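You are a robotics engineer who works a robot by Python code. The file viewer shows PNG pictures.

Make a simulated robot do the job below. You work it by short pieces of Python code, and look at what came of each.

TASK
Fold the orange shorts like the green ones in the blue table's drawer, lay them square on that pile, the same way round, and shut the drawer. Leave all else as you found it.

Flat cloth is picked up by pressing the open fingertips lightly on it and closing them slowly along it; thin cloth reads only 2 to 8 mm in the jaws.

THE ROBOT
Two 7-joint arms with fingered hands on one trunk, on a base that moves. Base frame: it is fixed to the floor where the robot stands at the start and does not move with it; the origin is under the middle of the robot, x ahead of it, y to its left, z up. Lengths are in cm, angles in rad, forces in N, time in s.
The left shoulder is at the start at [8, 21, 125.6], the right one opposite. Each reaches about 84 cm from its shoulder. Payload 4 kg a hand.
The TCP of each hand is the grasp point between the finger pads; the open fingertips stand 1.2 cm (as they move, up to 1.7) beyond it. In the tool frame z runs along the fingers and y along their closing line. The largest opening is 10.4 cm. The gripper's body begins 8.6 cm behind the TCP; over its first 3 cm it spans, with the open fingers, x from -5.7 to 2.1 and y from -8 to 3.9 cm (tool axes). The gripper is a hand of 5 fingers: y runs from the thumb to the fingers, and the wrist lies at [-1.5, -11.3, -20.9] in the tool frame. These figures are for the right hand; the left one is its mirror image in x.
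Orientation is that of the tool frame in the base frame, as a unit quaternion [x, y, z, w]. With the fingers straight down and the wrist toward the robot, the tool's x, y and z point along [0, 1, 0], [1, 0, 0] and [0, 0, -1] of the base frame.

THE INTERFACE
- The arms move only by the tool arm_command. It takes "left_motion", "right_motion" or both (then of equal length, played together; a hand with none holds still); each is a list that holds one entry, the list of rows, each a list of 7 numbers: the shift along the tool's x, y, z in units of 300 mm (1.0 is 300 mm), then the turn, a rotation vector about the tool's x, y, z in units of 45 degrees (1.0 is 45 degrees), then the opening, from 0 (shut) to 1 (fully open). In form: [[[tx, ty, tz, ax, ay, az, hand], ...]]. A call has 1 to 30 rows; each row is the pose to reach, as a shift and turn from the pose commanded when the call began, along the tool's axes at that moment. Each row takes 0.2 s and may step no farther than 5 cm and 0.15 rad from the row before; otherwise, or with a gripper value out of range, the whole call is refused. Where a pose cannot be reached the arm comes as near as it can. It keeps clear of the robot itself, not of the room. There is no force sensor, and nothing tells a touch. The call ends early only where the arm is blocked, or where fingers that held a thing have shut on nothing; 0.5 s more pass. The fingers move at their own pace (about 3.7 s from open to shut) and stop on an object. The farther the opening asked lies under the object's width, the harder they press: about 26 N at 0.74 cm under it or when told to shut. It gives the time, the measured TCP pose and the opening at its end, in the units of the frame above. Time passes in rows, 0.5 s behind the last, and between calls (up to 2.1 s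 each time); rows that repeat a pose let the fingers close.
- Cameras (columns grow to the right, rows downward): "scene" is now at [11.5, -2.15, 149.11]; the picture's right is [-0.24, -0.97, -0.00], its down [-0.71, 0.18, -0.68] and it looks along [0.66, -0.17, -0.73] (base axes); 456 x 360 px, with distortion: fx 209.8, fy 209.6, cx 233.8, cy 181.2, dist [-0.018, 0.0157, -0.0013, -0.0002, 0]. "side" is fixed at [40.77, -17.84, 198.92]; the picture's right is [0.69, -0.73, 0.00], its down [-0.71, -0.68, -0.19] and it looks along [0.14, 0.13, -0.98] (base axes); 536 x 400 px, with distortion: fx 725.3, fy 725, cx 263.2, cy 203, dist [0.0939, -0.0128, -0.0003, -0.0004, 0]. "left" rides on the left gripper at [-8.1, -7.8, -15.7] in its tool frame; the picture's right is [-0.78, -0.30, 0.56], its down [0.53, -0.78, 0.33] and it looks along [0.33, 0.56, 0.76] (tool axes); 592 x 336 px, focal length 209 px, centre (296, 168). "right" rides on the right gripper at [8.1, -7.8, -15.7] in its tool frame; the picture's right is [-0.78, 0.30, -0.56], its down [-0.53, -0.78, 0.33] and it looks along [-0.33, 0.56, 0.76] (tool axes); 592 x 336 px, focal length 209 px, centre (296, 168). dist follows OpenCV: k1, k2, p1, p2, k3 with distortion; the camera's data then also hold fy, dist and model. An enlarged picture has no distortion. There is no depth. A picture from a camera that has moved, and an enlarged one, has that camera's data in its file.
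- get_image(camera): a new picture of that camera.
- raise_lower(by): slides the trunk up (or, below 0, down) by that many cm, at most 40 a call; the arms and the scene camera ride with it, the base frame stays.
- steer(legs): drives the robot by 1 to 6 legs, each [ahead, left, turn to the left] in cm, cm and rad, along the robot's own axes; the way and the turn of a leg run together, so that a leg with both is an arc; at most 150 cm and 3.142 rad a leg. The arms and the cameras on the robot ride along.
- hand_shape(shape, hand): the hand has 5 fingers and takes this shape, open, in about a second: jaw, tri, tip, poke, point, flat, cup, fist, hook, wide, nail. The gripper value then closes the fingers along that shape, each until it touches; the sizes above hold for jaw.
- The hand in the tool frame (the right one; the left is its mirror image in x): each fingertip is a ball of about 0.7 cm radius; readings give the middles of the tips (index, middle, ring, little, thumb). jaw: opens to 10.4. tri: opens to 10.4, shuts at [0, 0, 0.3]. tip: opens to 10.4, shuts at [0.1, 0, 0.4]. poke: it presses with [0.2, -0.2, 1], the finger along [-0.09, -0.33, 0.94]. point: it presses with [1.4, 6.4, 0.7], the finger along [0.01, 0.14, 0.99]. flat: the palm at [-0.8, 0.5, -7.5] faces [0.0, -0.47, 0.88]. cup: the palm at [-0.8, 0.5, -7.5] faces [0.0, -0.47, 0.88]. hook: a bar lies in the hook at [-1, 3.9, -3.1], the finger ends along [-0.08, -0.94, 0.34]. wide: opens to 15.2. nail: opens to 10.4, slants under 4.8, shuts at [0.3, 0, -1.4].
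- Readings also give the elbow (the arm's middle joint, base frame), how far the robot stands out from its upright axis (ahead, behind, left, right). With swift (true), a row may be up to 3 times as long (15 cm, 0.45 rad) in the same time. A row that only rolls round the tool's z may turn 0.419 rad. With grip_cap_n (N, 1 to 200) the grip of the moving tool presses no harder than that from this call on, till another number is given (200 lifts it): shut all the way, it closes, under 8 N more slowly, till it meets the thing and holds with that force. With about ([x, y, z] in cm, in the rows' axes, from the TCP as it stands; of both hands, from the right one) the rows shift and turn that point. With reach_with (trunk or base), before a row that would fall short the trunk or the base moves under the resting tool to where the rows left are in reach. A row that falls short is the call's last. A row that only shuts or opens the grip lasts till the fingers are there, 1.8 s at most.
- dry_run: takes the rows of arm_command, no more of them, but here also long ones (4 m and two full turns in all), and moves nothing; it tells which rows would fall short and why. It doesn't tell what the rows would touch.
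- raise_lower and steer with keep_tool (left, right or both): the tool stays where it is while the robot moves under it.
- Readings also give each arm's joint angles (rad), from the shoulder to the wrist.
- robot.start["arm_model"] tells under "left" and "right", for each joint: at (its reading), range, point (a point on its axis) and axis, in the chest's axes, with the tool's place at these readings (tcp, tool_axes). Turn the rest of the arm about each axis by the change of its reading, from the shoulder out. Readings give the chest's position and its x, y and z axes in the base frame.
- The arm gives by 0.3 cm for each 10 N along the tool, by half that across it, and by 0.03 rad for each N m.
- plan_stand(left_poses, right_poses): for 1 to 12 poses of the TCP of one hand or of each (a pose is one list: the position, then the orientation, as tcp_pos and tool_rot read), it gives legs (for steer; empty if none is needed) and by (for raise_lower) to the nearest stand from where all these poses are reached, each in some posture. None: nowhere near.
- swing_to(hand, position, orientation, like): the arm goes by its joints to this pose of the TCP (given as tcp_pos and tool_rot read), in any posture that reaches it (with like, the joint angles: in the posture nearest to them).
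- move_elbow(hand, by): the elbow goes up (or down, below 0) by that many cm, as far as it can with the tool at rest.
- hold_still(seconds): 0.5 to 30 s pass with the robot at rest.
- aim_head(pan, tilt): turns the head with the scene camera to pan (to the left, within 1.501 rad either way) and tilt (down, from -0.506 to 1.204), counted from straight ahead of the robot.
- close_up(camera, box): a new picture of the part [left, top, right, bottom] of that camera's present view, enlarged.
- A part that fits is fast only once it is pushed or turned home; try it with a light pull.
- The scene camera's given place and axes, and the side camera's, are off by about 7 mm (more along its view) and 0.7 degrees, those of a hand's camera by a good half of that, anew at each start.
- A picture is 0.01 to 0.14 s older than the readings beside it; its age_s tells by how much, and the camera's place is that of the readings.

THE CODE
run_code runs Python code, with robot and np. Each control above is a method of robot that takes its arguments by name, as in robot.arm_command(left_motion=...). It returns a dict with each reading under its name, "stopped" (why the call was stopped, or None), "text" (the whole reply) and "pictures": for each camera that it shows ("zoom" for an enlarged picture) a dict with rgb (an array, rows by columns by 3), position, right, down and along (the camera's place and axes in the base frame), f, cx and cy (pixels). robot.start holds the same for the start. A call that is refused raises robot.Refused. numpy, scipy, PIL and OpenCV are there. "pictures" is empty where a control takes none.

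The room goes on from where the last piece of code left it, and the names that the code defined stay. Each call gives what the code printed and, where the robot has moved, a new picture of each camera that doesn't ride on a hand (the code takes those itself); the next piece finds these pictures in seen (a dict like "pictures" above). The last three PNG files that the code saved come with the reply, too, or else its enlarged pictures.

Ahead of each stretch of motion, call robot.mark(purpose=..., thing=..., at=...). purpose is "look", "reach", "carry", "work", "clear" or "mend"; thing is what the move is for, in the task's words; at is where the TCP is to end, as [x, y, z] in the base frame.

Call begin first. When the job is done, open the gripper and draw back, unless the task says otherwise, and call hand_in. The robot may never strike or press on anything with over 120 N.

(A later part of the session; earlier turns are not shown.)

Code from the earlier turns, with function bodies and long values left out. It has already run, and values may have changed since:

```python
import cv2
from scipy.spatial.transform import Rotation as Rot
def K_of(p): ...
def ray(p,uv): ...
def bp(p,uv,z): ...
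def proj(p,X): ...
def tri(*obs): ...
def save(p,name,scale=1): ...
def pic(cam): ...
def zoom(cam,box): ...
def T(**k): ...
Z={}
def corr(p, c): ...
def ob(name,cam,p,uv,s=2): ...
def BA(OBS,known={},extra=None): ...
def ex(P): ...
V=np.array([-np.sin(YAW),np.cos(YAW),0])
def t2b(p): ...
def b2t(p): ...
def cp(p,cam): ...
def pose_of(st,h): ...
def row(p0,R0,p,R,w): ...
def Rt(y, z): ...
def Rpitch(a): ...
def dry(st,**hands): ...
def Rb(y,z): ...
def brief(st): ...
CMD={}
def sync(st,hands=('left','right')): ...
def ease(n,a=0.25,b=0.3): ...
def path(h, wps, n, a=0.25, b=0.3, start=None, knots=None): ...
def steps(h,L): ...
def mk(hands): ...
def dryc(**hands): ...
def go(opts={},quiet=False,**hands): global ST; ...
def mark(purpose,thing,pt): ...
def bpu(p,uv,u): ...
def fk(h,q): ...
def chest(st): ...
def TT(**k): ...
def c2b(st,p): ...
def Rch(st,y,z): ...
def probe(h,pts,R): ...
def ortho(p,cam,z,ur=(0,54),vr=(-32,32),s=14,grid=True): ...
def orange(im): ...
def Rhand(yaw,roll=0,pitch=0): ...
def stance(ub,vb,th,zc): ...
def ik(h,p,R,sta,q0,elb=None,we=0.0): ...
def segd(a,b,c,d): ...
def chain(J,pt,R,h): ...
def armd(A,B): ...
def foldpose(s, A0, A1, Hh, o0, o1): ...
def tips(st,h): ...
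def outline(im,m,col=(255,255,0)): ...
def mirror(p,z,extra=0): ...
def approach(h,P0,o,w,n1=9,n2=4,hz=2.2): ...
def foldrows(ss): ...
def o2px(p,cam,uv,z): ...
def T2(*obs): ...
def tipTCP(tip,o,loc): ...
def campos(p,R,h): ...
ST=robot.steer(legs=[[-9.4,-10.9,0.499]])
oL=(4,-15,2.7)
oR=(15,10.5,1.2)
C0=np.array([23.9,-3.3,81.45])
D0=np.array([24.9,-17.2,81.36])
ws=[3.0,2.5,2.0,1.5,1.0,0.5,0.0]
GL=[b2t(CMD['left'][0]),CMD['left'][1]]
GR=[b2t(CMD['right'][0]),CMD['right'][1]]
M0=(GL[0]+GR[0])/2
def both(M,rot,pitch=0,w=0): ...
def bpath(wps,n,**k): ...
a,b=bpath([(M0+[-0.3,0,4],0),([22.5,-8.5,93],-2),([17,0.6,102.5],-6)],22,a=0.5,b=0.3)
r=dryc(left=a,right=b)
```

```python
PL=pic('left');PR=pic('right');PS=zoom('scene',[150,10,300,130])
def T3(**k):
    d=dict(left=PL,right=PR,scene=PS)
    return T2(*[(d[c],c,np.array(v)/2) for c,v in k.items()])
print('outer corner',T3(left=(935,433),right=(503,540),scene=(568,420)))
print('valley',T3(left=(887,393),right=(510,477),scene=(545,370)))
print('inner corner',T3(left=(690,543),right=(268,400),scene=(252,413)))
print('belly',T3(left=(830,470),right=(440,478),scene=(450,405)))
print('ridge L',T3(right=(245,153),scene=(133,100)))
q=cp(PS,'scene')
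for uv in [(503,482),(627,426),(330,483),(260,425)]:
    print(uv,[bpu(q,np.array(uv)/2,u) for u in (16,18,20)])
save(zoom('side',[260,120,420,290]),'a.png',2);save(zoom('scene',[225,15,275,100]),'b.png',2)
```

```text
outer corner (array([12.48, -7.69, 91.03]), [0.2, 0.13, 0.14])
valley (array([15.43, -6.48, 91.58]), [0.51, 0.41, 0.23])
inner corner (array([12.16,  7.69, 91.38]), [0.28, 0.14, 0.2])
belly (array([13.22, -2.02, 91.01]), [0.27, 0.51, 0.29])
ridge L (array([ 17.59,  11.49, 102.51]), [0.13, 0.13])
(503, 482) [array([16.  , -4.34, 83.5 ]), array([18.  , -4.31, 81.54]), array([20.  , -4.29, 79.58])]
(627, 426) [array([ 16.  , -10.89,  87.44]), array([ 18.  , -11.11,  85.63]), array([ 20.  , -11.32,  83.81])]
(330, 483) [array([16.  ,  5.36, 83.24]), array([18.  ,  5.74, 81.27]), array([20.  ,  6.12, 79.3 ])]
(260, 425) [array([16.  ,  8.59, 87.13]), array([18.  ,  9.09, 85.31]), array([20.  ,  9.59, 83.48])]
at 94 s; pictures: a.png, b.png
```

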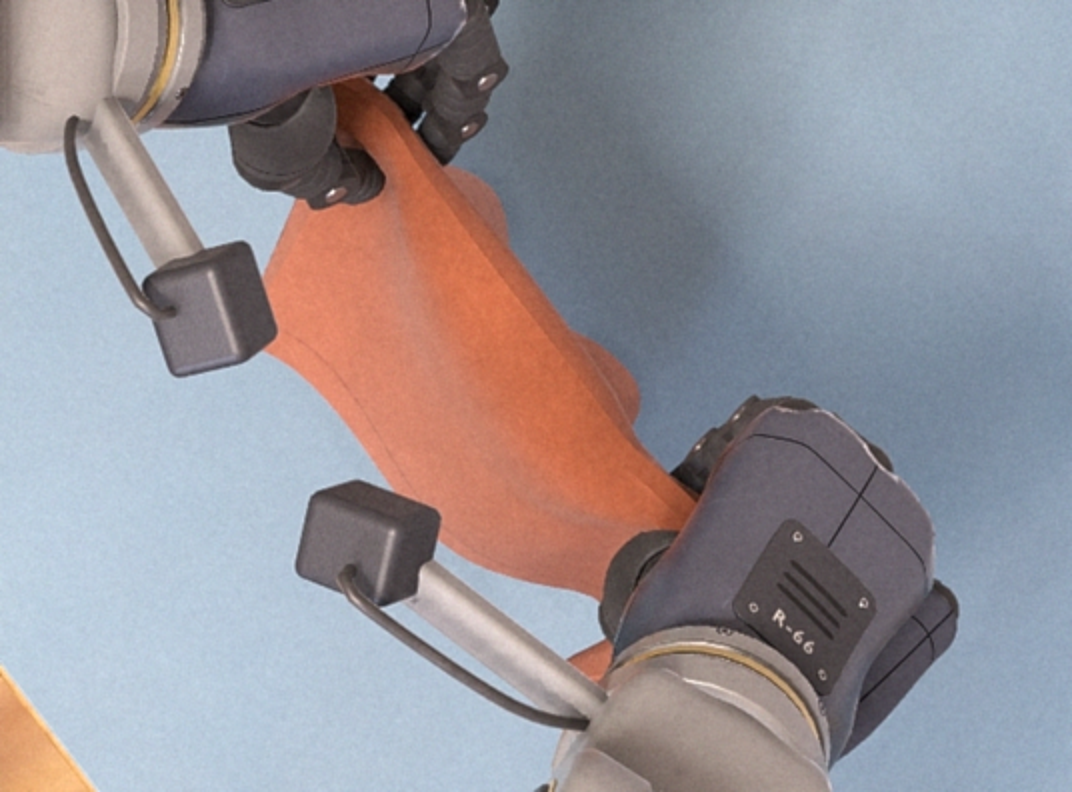

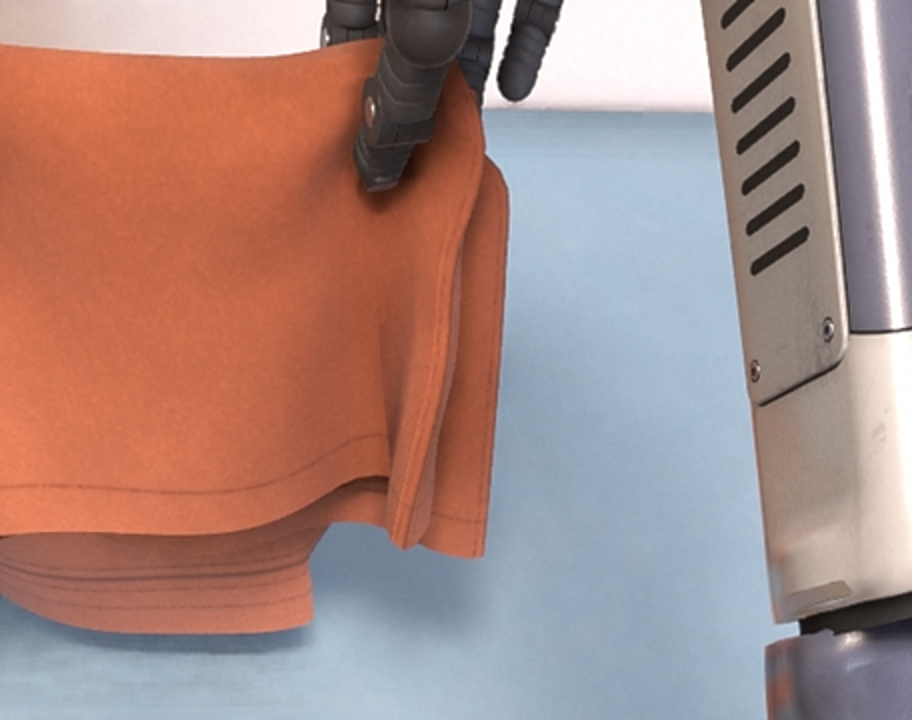

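```python
a,b=bpath([([15.2,-1.0,98.8],-6,9),([10,-2.8,91.8],-6,17),([6,-1.0,88.2],-6,18),([2,0.5,85.5],-6,18)],17,a=0.25,b=0.2)
r=dryc(left=a,right=b)
if 'fall short' not in r['text']:
    go(left=a,right=b)
    PL=pic('left');PR=pic('right');PS=zoom('scene',[150,50,300,170])
    save(PL,'a.png',2);save(PR,'b.png',2);save(PS,'c.png',2)
```

```text
left max step [1.69 0.06]
right max step [1.69 0.06]
every row is in reach
left err(t) [ 0.07  0.05 -0.11] 0.004
right err(t) [-0.01  0.02 -0.05] 0.002
t 98.2 stopped None
left tcp(t) [ 2.3   7.51 85.43] y [ 0.94 -0.02  0.35] z [ 0.33 -0.26 -0.91] w 1.29 elbow(t) [-25.66  41.61 108.6 ] q [0.955, 1.306, -2.047, 1.963, -0.002, -0.826, 1.792]
right tcp(t) [ 1.76 -6.45 85.41] y [0.93 0.15 0.32] z [ 0.29  0.18 -0.94] w 1.4 elbow(t) [-37.87 -25.06  85.6 ] q [-0.237, 0.162, -0.206, 1.892, -0.126, -1.075, 0.325]
base(t) [-48.95  -4.21] 0.004 chest z 115.56
at 98 s; pictures: scene, side, a.png, b.png, c.png
```

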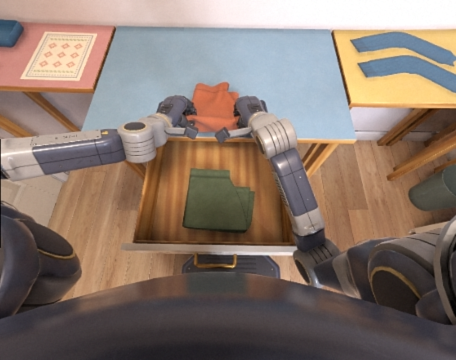

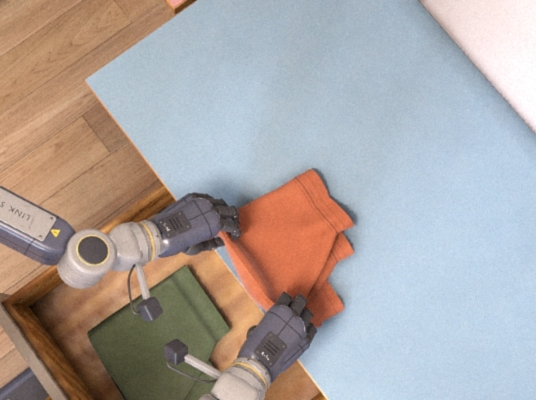

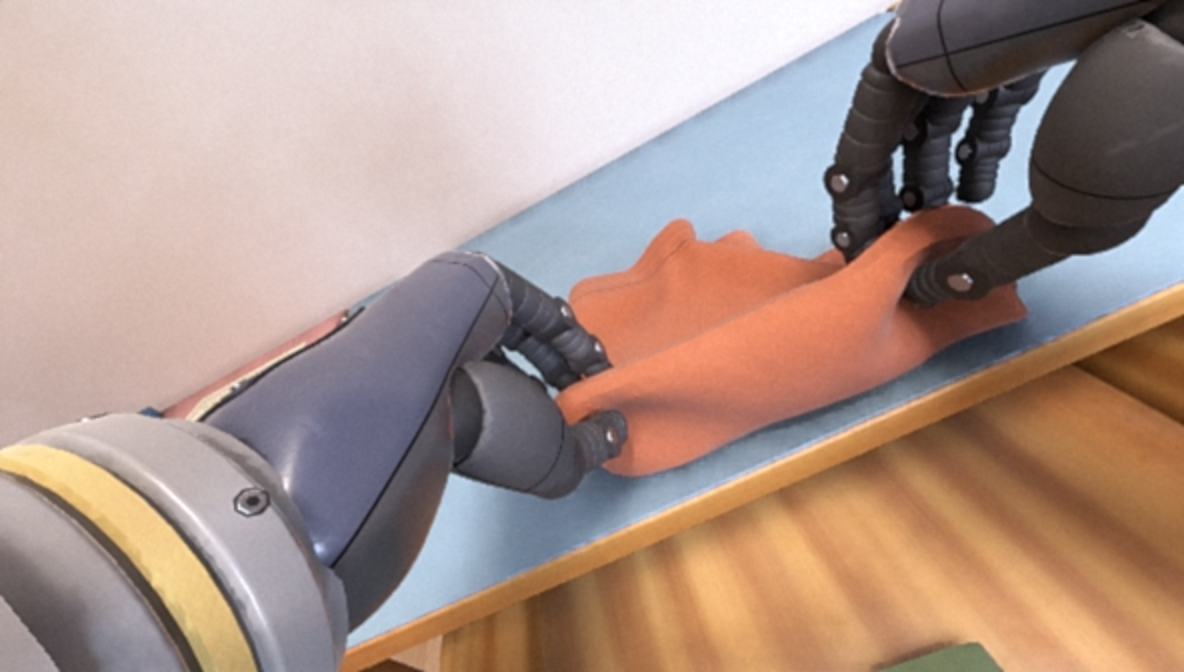

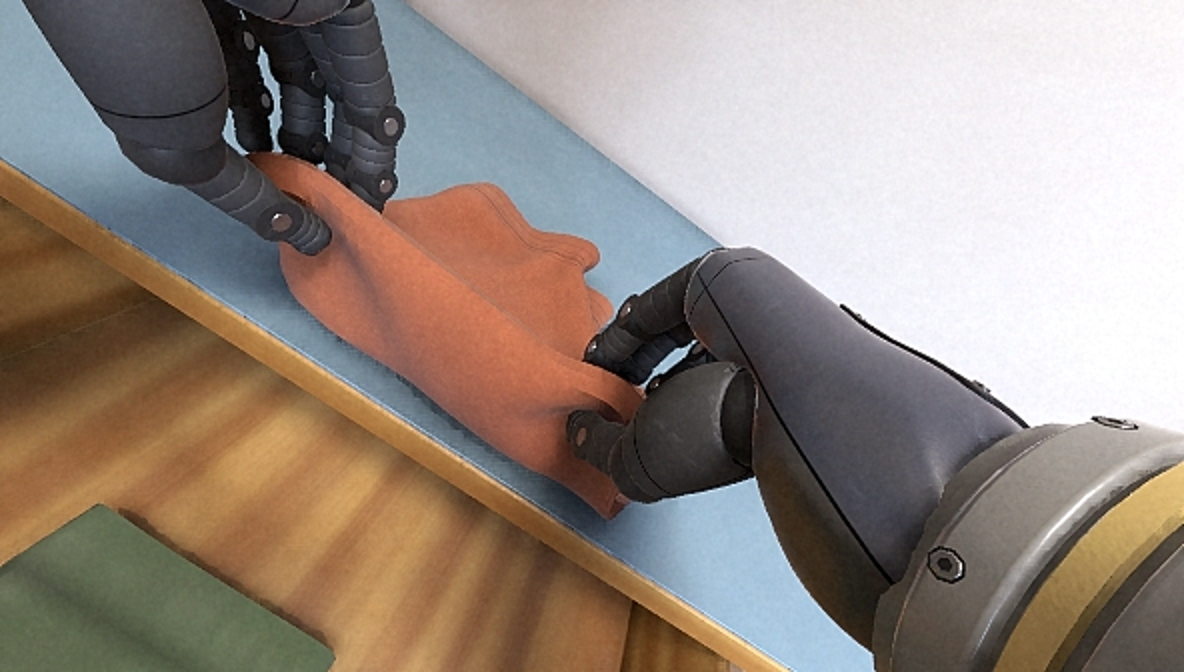

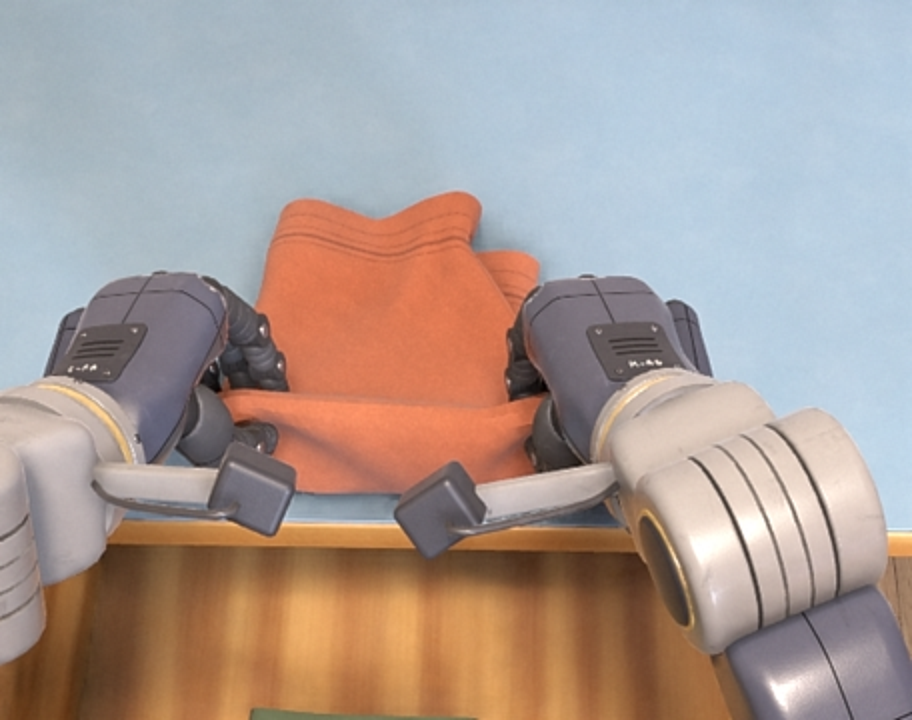

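```python
Z['p8']=zoom('side',[170,140,400,380])
save(ortho(Z['p8'],'side',81.2,(-6,26),(-20,20),22),'a.png')
save(zoom('left',[400,90,560,220]),'b.png',2);save(zoom('right',[240,170,360,280]),'c.png',2)
```

```text
at 98 s; pictures: a.png, b.png, c.png
```

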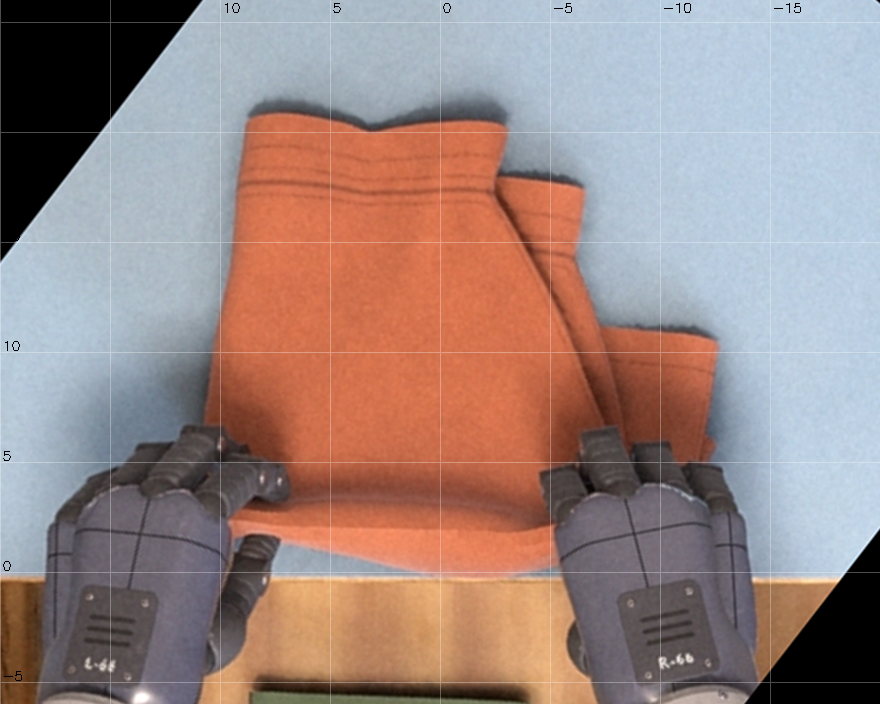

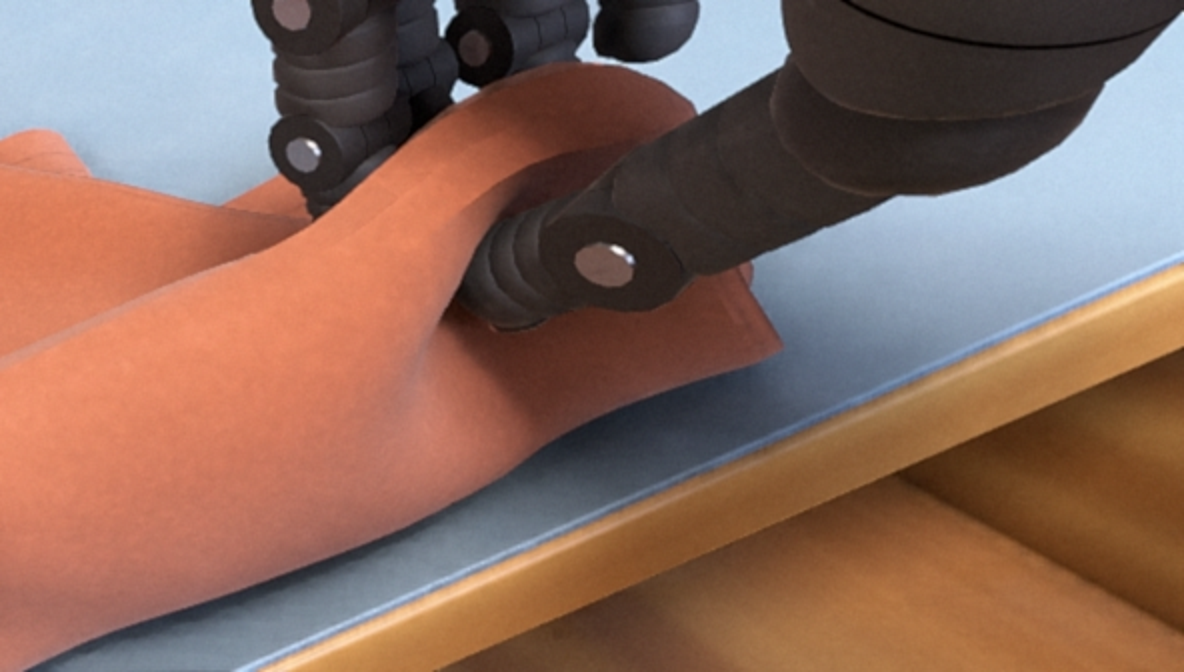

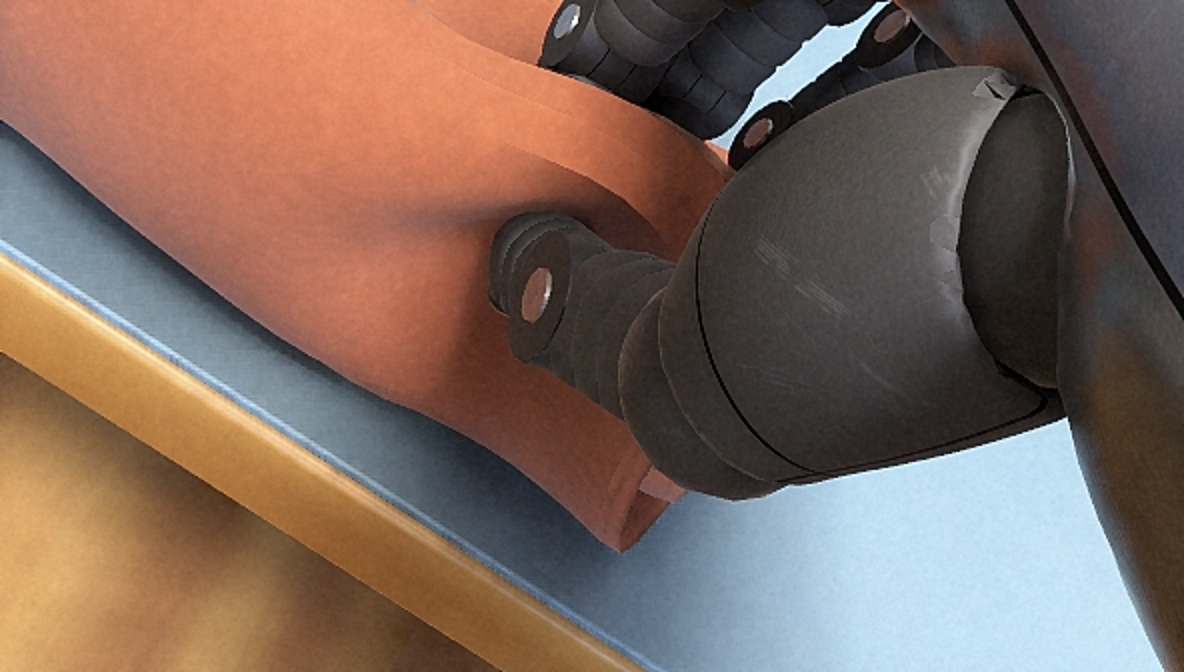

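```python
a,b=bpath([([-3,0.8,83.3],-6,17),([-6.8,0.9,79],-6,15),([-10.5,0.9,75.2],-6,13),([-15,0.9,73.2],-6,10),([-20.5,0.9,72.4],-6,7)],24,a=0.2,b=0.25)
r=dryc(left=a,right=b)
if 'fall short' not in r['text']:
    go(left=a,right=b)
    PL=pic('left');PR=pic('right');PS=zoom('scene',[140,125,300,255])
    save(PL,'a.png',2);save(PR,'b.png',2);save(PS,'c.png',2)
```

```text
left max step [1.34 0.01]
right max step [1.34 0.01]
every row is in reach
left err(t) [ 0.08  0.   -0.15] 0.004
right err(t) [ 0.06  0.04 -0.05] 0.004
t 106.9 stopped None
left tcp(t) [-20.2    7.87  72.3 ] y [ 0.99 -0.02  0.17] z [ 0.16 -0.26 -0.95] w 1.29 elbow(t) [-63.54  10.53  96.7 ] q [0.274, -0.824, -0.147, 2.098, 0.525, -0.576, -0.517]
right tcp(t) [-20.67  -6.02  72.31] y [0.98 0.15 0.14] z [ 0.12  0.18 -0.98] w 1.4 elbow(t) [-57.74 -31.38  91.5 ] q [-0.293, -0.579, -0.419, 2.023, -0.588, -0.742, 0.738]
base(t) [-48.95  -4.21] 0.004 chest z 115.55
at 107 s; pictures: scene, side, a.png, b.png, c.png
```

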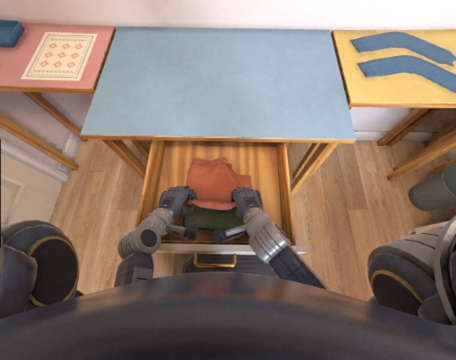

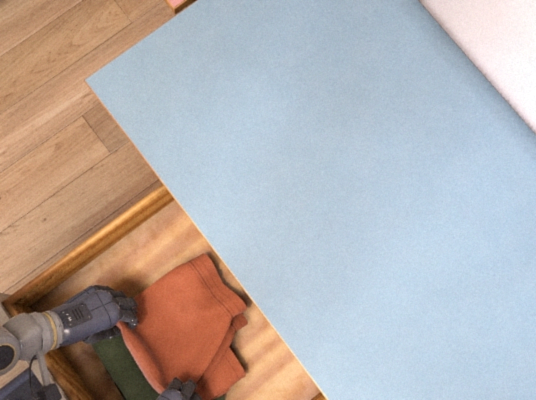

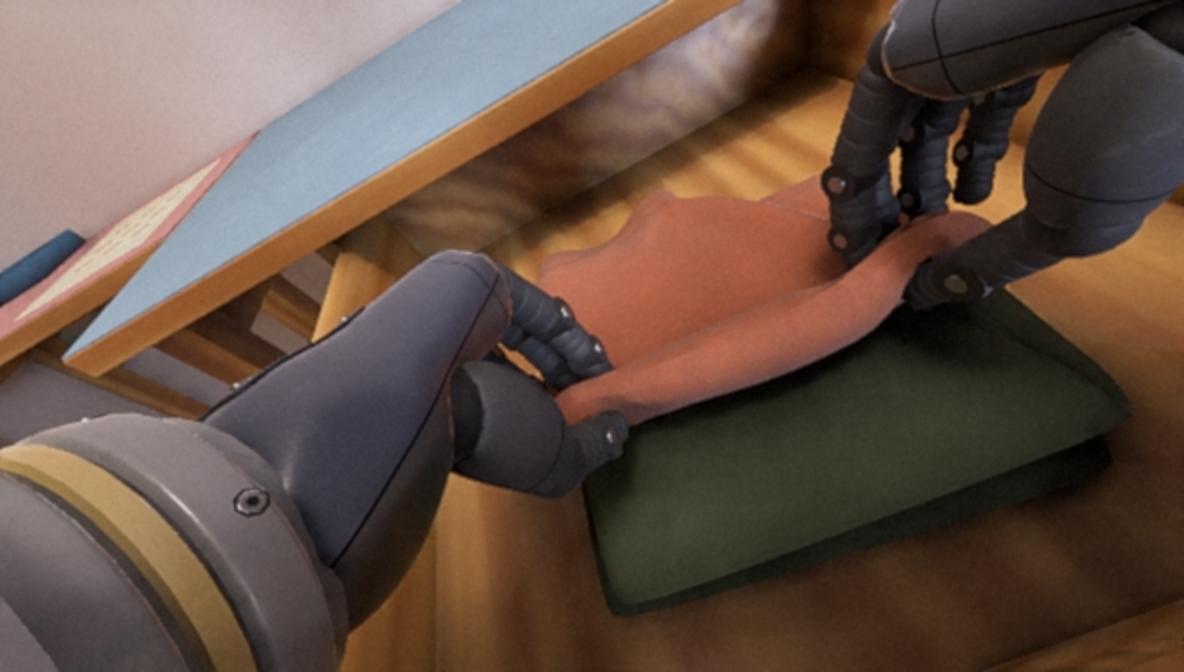

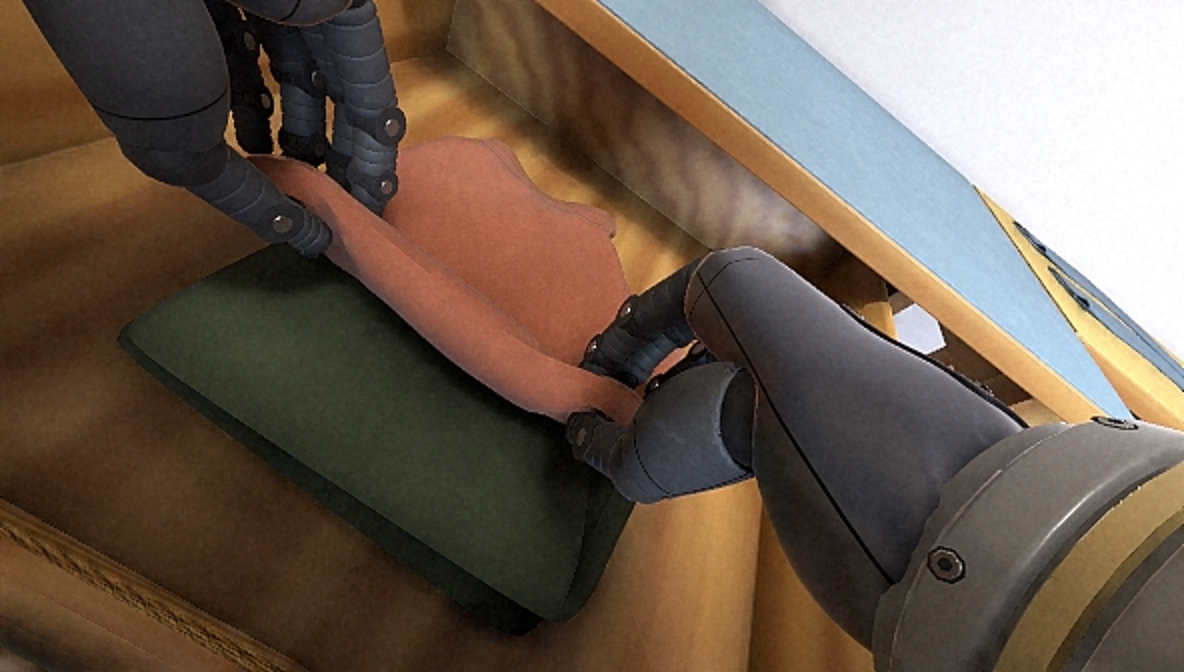

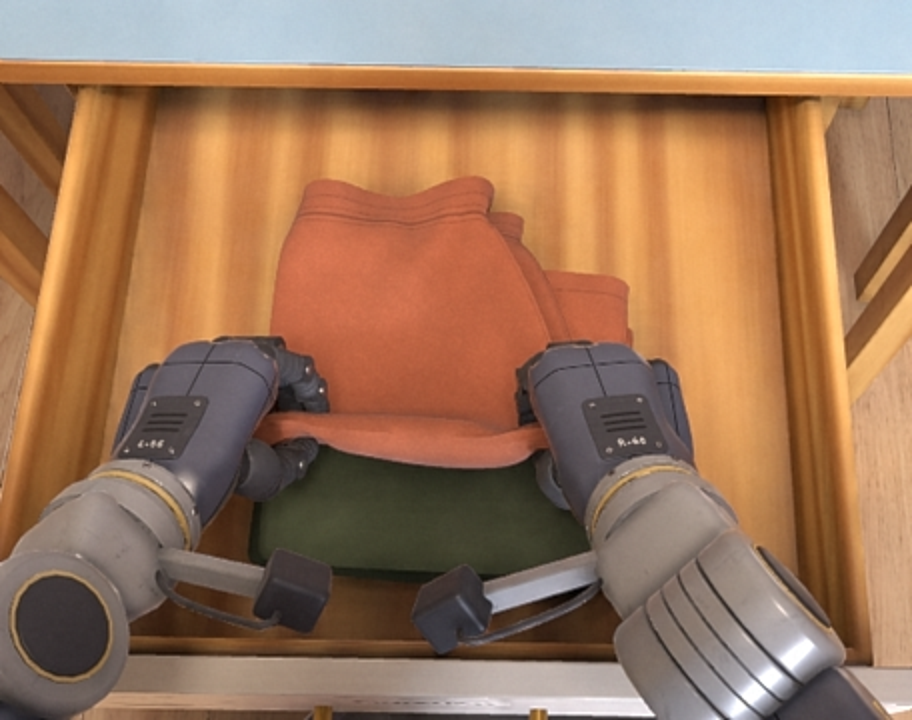

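```python
UR=(-34,2);VR=(-19,19);SC=15
def green(im):
    im=im.astype(int);return (im[...,1]>im[...,0]+3)&(im[...,1]>im[...,2]+12)
MG=green(ortho(Z['g3_scene'],'scene',67.7,UR,VR,SC,grid=False))
MG=cv2.morphologyEx(MG.astype('u1'),cv2.MORPH_OPEN,np.ones((3,3),'u1'))>0
def view(z=69.5):
    zs=zoom('side',[60,225,290,400]);zc_=zoom('scene',[170,145,270,240])
    save(np.hstack([outline(ortho(zs,'side',z,UR,VR,SC),MG),outline(ortho(zc_,'scene',z,UR,VR,SC),MG)]),'a.png');return zs,zc_
zs,zc_=view()
save(np.hstack([outline(ortho(PL,'left',67.7,UR,VR,SC),MG),outline(ortho(PR,'right',67.7,UR,VR,SC),MG)]),'b.png')
```

```text
at 107 s; pictures: a.png, b.png
```

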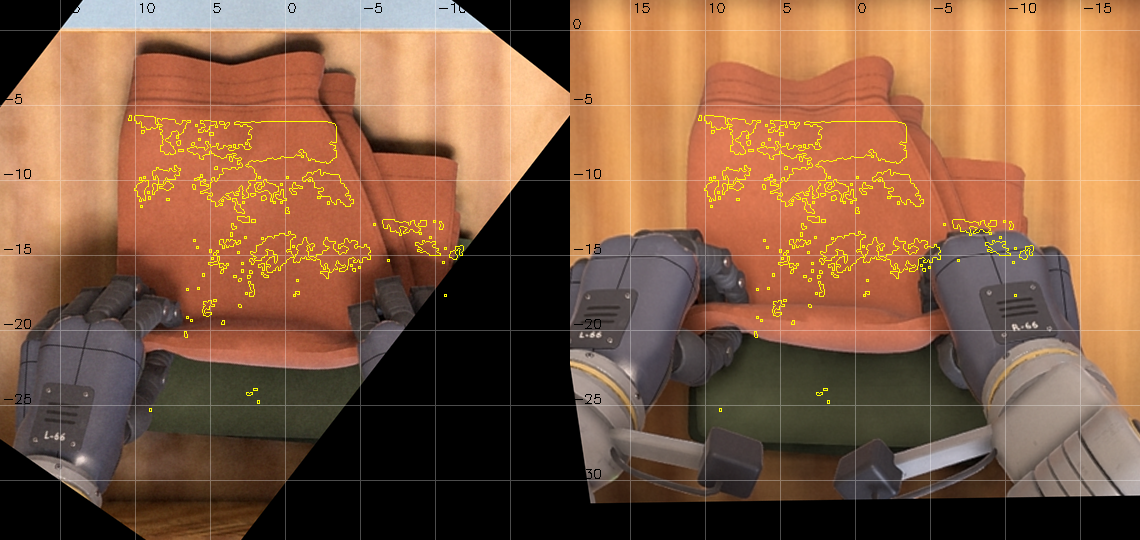

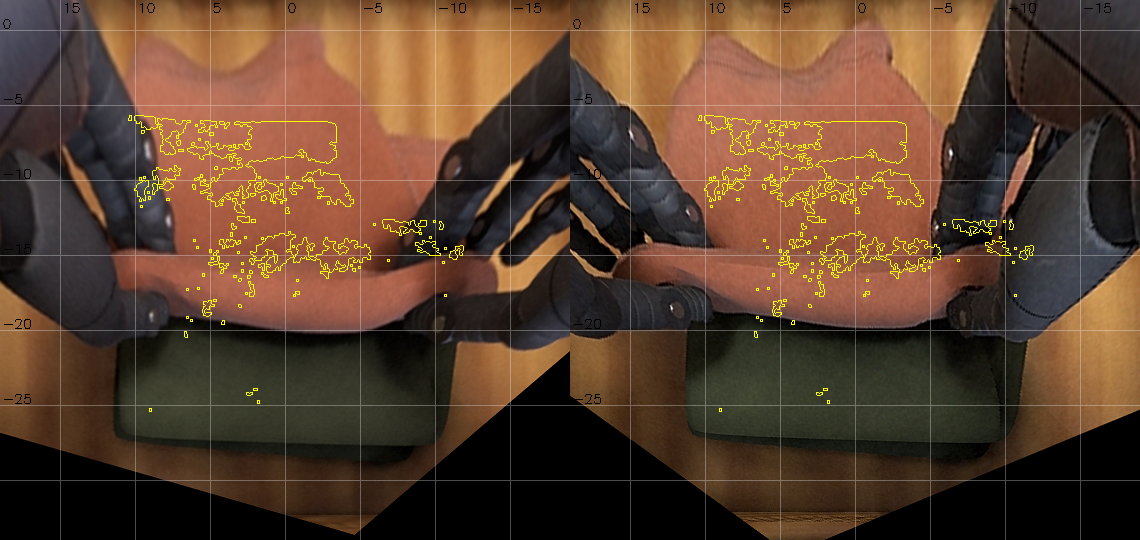

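```python
GP=np.array([(-5.6,10.65),(-6.2,-3.55),(-9.3,-3.7),(-12.4,-5.4),(-12.6,-10.9),(-14.0,-10.9),(-14.2,-12.5),(-25.5,-10.9),(-27.5,-9.6),(-26.7,10.8)])
MG=np.zeros(MG.shape,'u1');cv2.fillPoly(MG,[np.stack([(VR[1]-GP[:,1])*SC,(UR[1]-GP[:,0])*SC],1).astype('i4')],1);MG=MG>0
pL,RL=pose_of(ST,'left');q=cp(PR,'right')
for uv in [(283,222),(160,160),(120,150),(140,178),(108,120),(70,70),(35,5),(215,207),(310,253)]:
    o,v=ray(q,np.array(uv)/2);o=RL.inv().apply(o-pL);v=RL.inv().apply(v);print(uv,o+v*(0-o[0])/v[0])
# drawer front wall
q=cp(PR,'right');qs=cp(PS,'scene')
for z in (73,74,75,76,77):
    print(z,b2t(bp(q,(0/2,497/2),z)),b2t(bp(q,(305/2,671/2),z)),b2t(bp(qs,(450/2,644/2),z)),b2t(bp(qs,(450/2,657/2),z)))
zs_=Z['g3_side'];
for uv in [(20,300),(0,300)]: print(b2t(bp(cp(seen['side'],'side'),uv,75)))
```

```text
(283, 222) [-0.   -1.63 -1.06]
(160, 160) [ 0.   -3.69 -4.74]
(120, 150) [ 0.   -4.29 -5.34]
(140, 178) [ 0.   -4.35 -4.54]
(108, 120) [ 0.   -4.07 -6.04]
(70, 70) [ 0.   -4.04 -7.17]
(35, 5) [ 0.   -3.79 -8.33]
(215, 207) [-0.   -3.25 -2.83]
(310, 253) [ 0.   -1.29  0.86]
73 [-31.87   5.52  73.  ] [-31.95  -2.11  73.  ] [-32.07  -1.02  73.  ] [-32.74  -1.05  73.  ]
74 [-31.83   5.    74.  ] [-31.9   -2.11  74.  ] [-32.17  -1.08  74.  ] [-32.83  -1.11  74.  ]
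75 [-31.79   4.47  75.  ] [-31.86  -2.1   75.  ] [-32.28  -1.15  75.  ] [-32.93  -1.17  75.  ]
76 [-31.75   3.95  76.  ] [-31.81  -2.1   76.  ] [-32.39  -1.21  76.  ] [-33.03  -1.24  76.  ]
77 [-31.71   3.42  77.  ] [-31.77  -2.1   77.  ] [-32.5   -1.27  77.  ] [-33.13  -1.3   77.  ]
[-30.74  21.7   75.  ]
[-33.31  23.72  75.  ]
at 107 s; pictures: none, as the robot has not moved
```

```python
a,b=bpath([([-23,0.85,71.8],-6,6),([-25.0,0.8,71.2],-6,5)],7,a=0.3,b=0.5)
r=dryc(left=a,right=b)
if 'fall short' not in r['text']:
    go(left=a,right=b)
    zs,zc_=view()
    PL=pic('left');PR=pic('right');save(PL,'b.png',2);save(PR,'c.png',2)
```

```text
left max step [0.87 0.01]
right max step [0.87 0.01]
every row is in reach
left err(t) [ 0.08  0.08 -0.06] 0.004
right err(t) [ 0.05  0.06 -0.  ] 0.006
t 108.8 stopped None
left tcp(t) [-24.7    7.84  71.18] y [ 0.99 -0.02  0.13] z [ 0.12 -0.26 -0.96] w 1.21 elbow(t) [-66.35  11.71 100.1 ] q [0.194, -0.965, -0.093, 2.098, 0.634, -0.468, -0.597]
right tcp(t) [-25.18  -6.1   71.15] y [0.98 0.15 0.11] z [ 0.08  0.18 -0.98] w 1.4 elbow(t) [-60.89 -31.97  94.2 ] q [-0.272, -0.719, -0.475, 2.025, -0.723, -0.674, 0.834]
base(t) [-48.95  -4.21] 0.004 chest z 115.56
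at 109 s; pictures: scene, side, a.png, b.png, c.png
```

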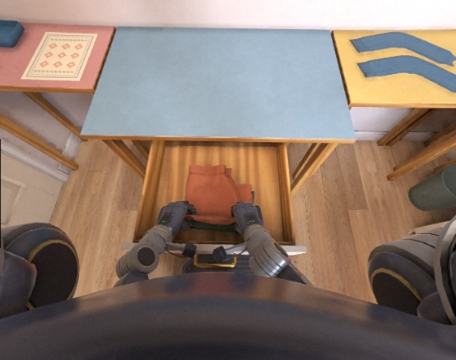

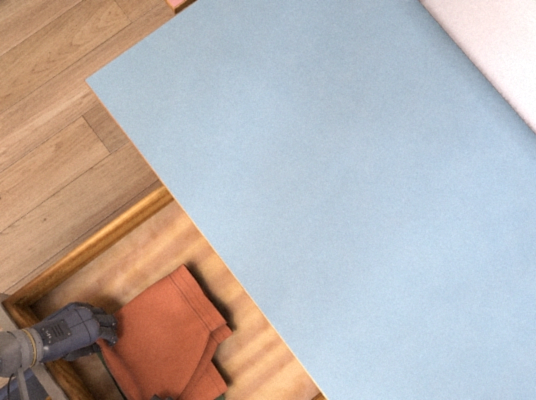

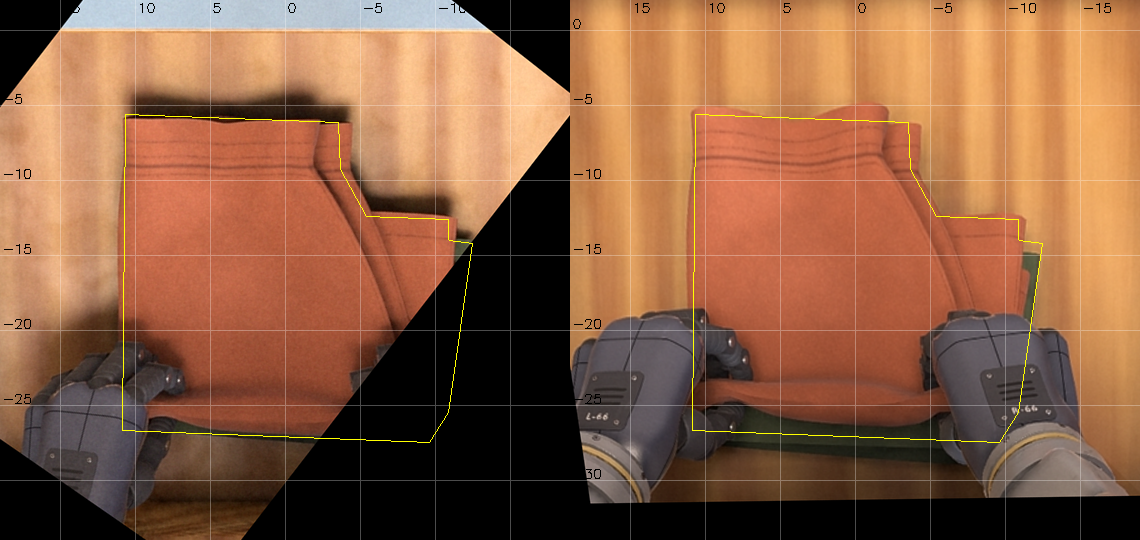

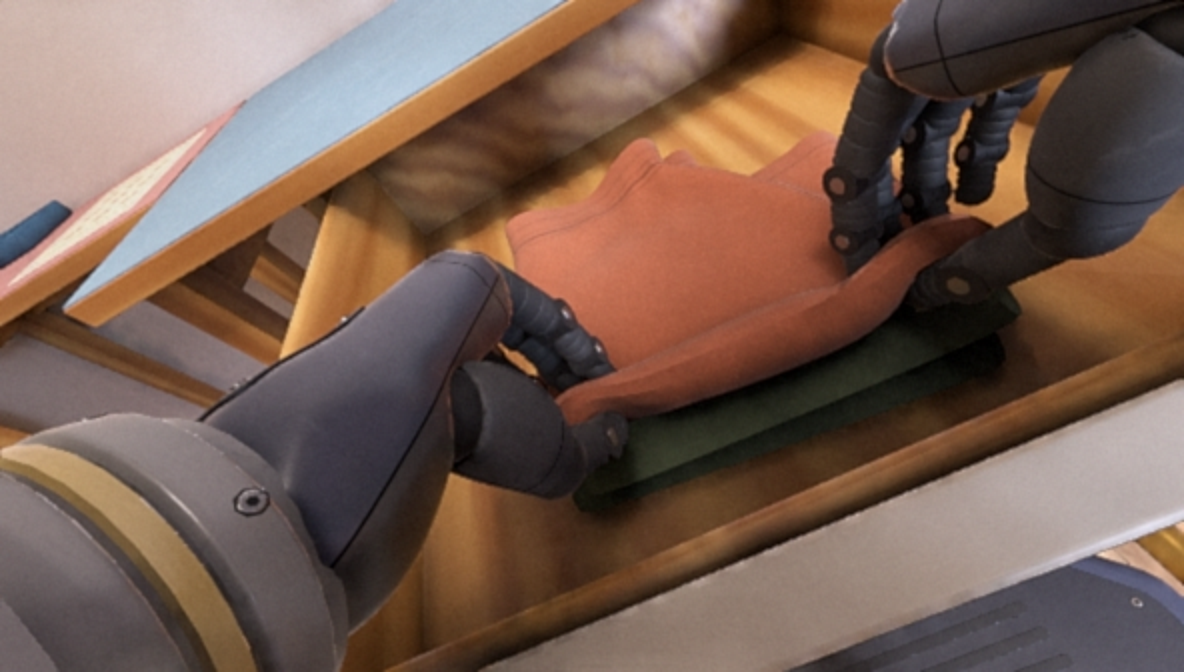

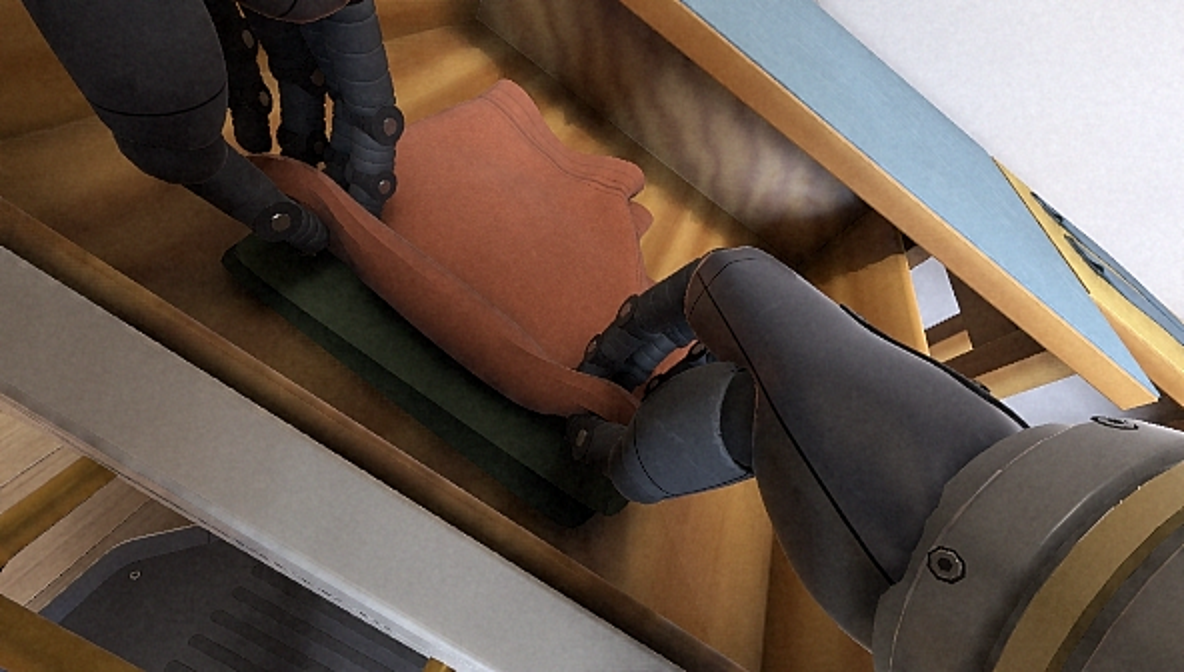

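```python
pa=b2t(CMD['left'][0]);pb=b2t(CMD['right'][0]);Ra=CMD['left'][1];Rb_=CMD['right'][1]
n1=6
a=[(t2b(pa+np.array([0.5,0,0.4])*(i+1)/n1),Ra,1.3+0.55*(i+1)) for i in range(n1)]
b=[(t2b(pb+np.array([0.5,0,0.4])*(i+1)/n1),Rb_,1.3+0.55*(i+1)) for i in range(n1)]
a+=path('left',[(t2b(pa+[0.3,0.8,4.5]),Ra,4.6),(t2b([-23,12,79.5]),Rhand(-4,-12,8),4.6),(t2b([-21,17,81.5]),Rhand(-6,-8,10),4.6)],13,start=a[-1],a=0.35)
b+=path('right',[(t2b(pb+[0.3,-0.8,4.5]),Rb_,4.6),(t2b([-23,-10,80]),Rhand(12,9,5),4.6),(t2b([-19,-16,83]),Rhand(15,6,4),4.6)],13,start=b[-1],a=0.35)
r=dryc(left=a,right=b)
if 'fall short' not in r['text']:
    mark('clear','the folded orange shorts',[-19,-16,83])
    go(left=a,right=b)
    zs,zc_=view()
    PL=pic('left');PR=pic('right');save(PL,'b.png',2);save(PR,'c.png',2)
```

```text
left max step [1.57 0.02]
right max step [1.8  0.02]
every row is in reach
left err(t) [ 0.09  0.07 -0.16] 0.003
right err(t) [ 0.04  0.06 -0.08] 0.007
t 113.1 stopped None
left tcp(t) [-20.91  17.07  81.34] y [ 0.98 -0.08  0.17] z [ 0.16 -0.16 -0.97] w 4.49 elbow(t) [-63.28  12.79  95.7 ] q [0.14, -0.789, 0.316, 2.4, 0.747, -0.969, -0.552]
right tcp(t) [-18.96 -15.94  82.92] y [0.97 0.25 0.07] z [ 0.04  0.12 -0.99] w 4.52 elbow(t) [-56.58 -31.7   90.7 ] q [-0.391, -0.536, 0.101, 2.447, 0.094, -1.187, 0.106]
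base(t) [-48.95  -4.21] 0.004 chest z 115.5
at 113 s; pictures: scene, side, a.png, b.png, c.png
```

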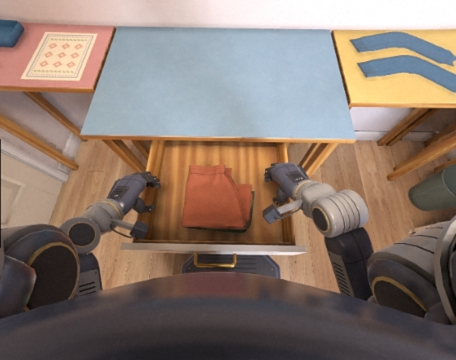

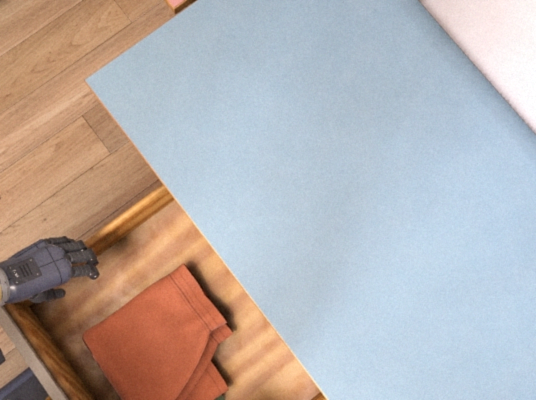

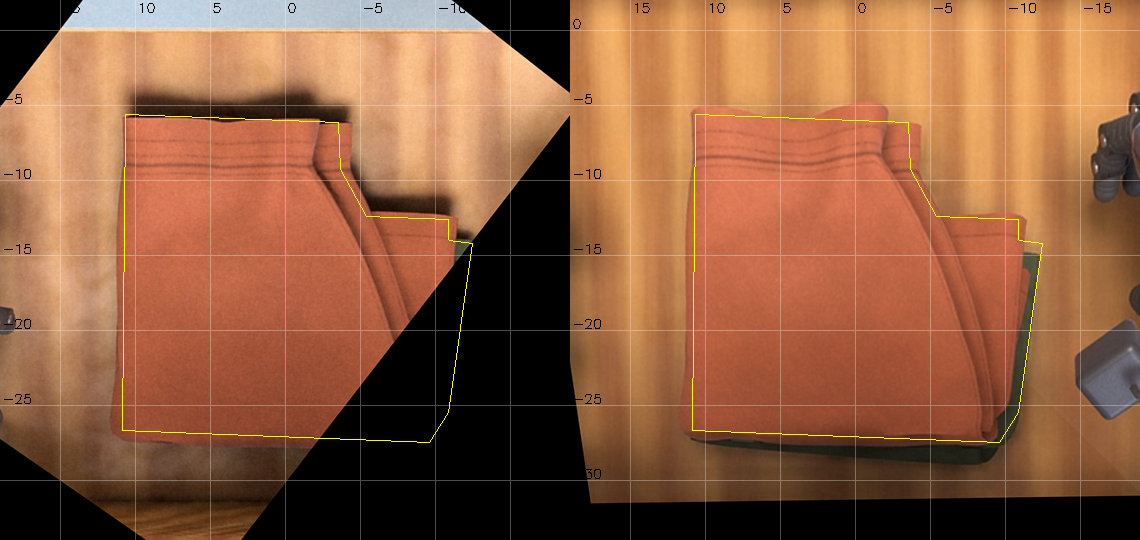

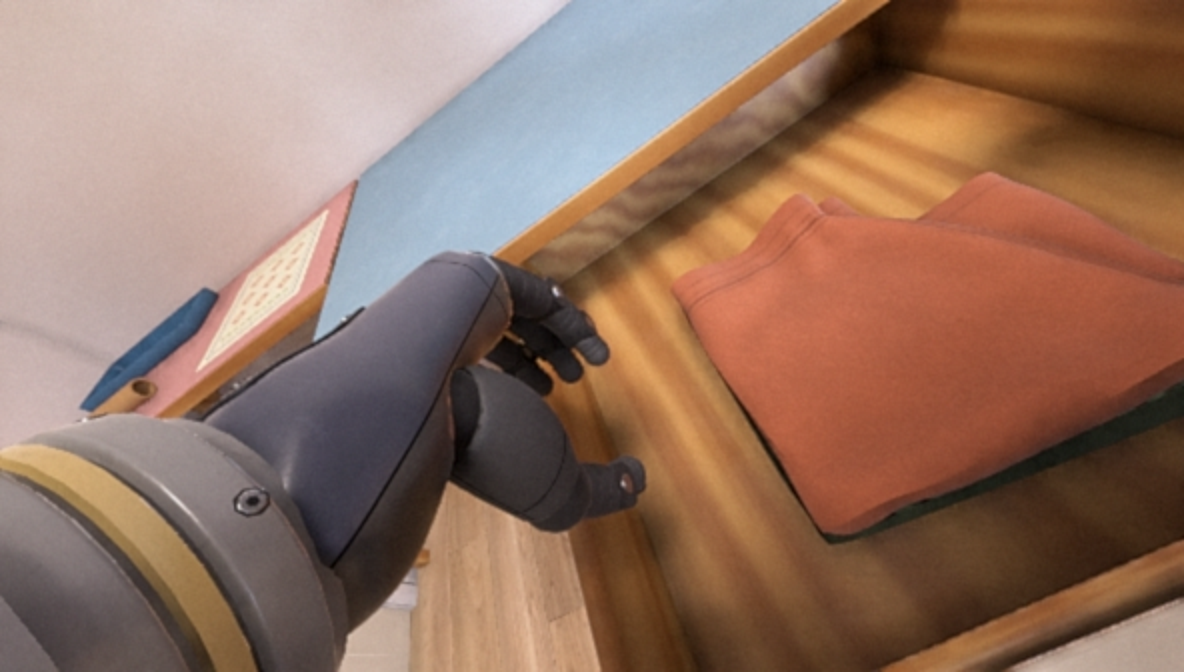

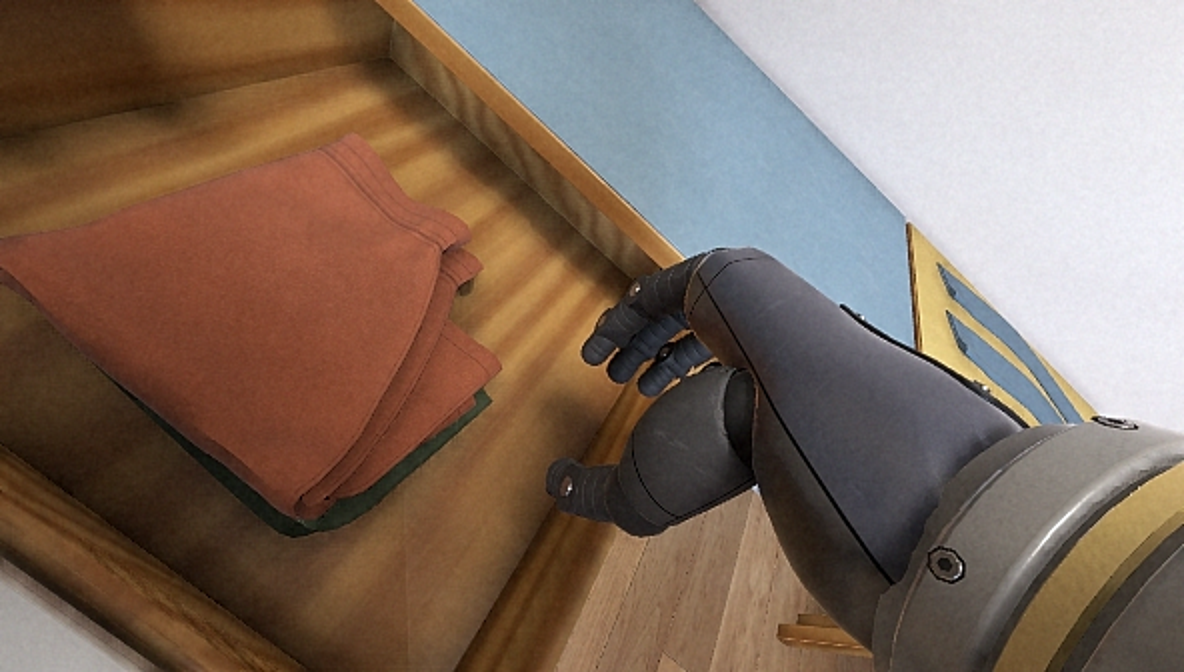

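```python
ZR=zoom('right',[130,80,270,275]);save(ZR,'a.png',2)
ZR2=zoom('right',[190,140,270,230]);save(ZR2,'b.png',2)
ZS=zoom('scene',[172,155,262,235]);save(ZS,'c.png',2)
def T4(**k):
    d=dict(left=PL,right=PR)
    return T2(*[(d[c],c,np.array(v)/2) for c,v in k.items()])
print('waist top corner',T4(left=(800,195),right=(462,220)))
print('waist spine',T4(left=(680,278),right=(352,134)))
print('inner hem corner',T4(left=(990,172),right=(500,366)))
print('fold left',T4(left=(838,530),right=(0,243)))
```

```text
waist top corner (array([-6.74, -1.25, 72.29]), [0.24, 0.24])
waist spine (array([-6.61,  9.63, 71.41]), [0.0, 0.0])
inner hem corner (array([-12.59, -11.16,  69.56]), [0.02, 0.02])
fold left (array([-26.66,  11.05,  70.29]), [0.5, 0.5])
at 113 s; pictures: a.png, b.png, c.png
```

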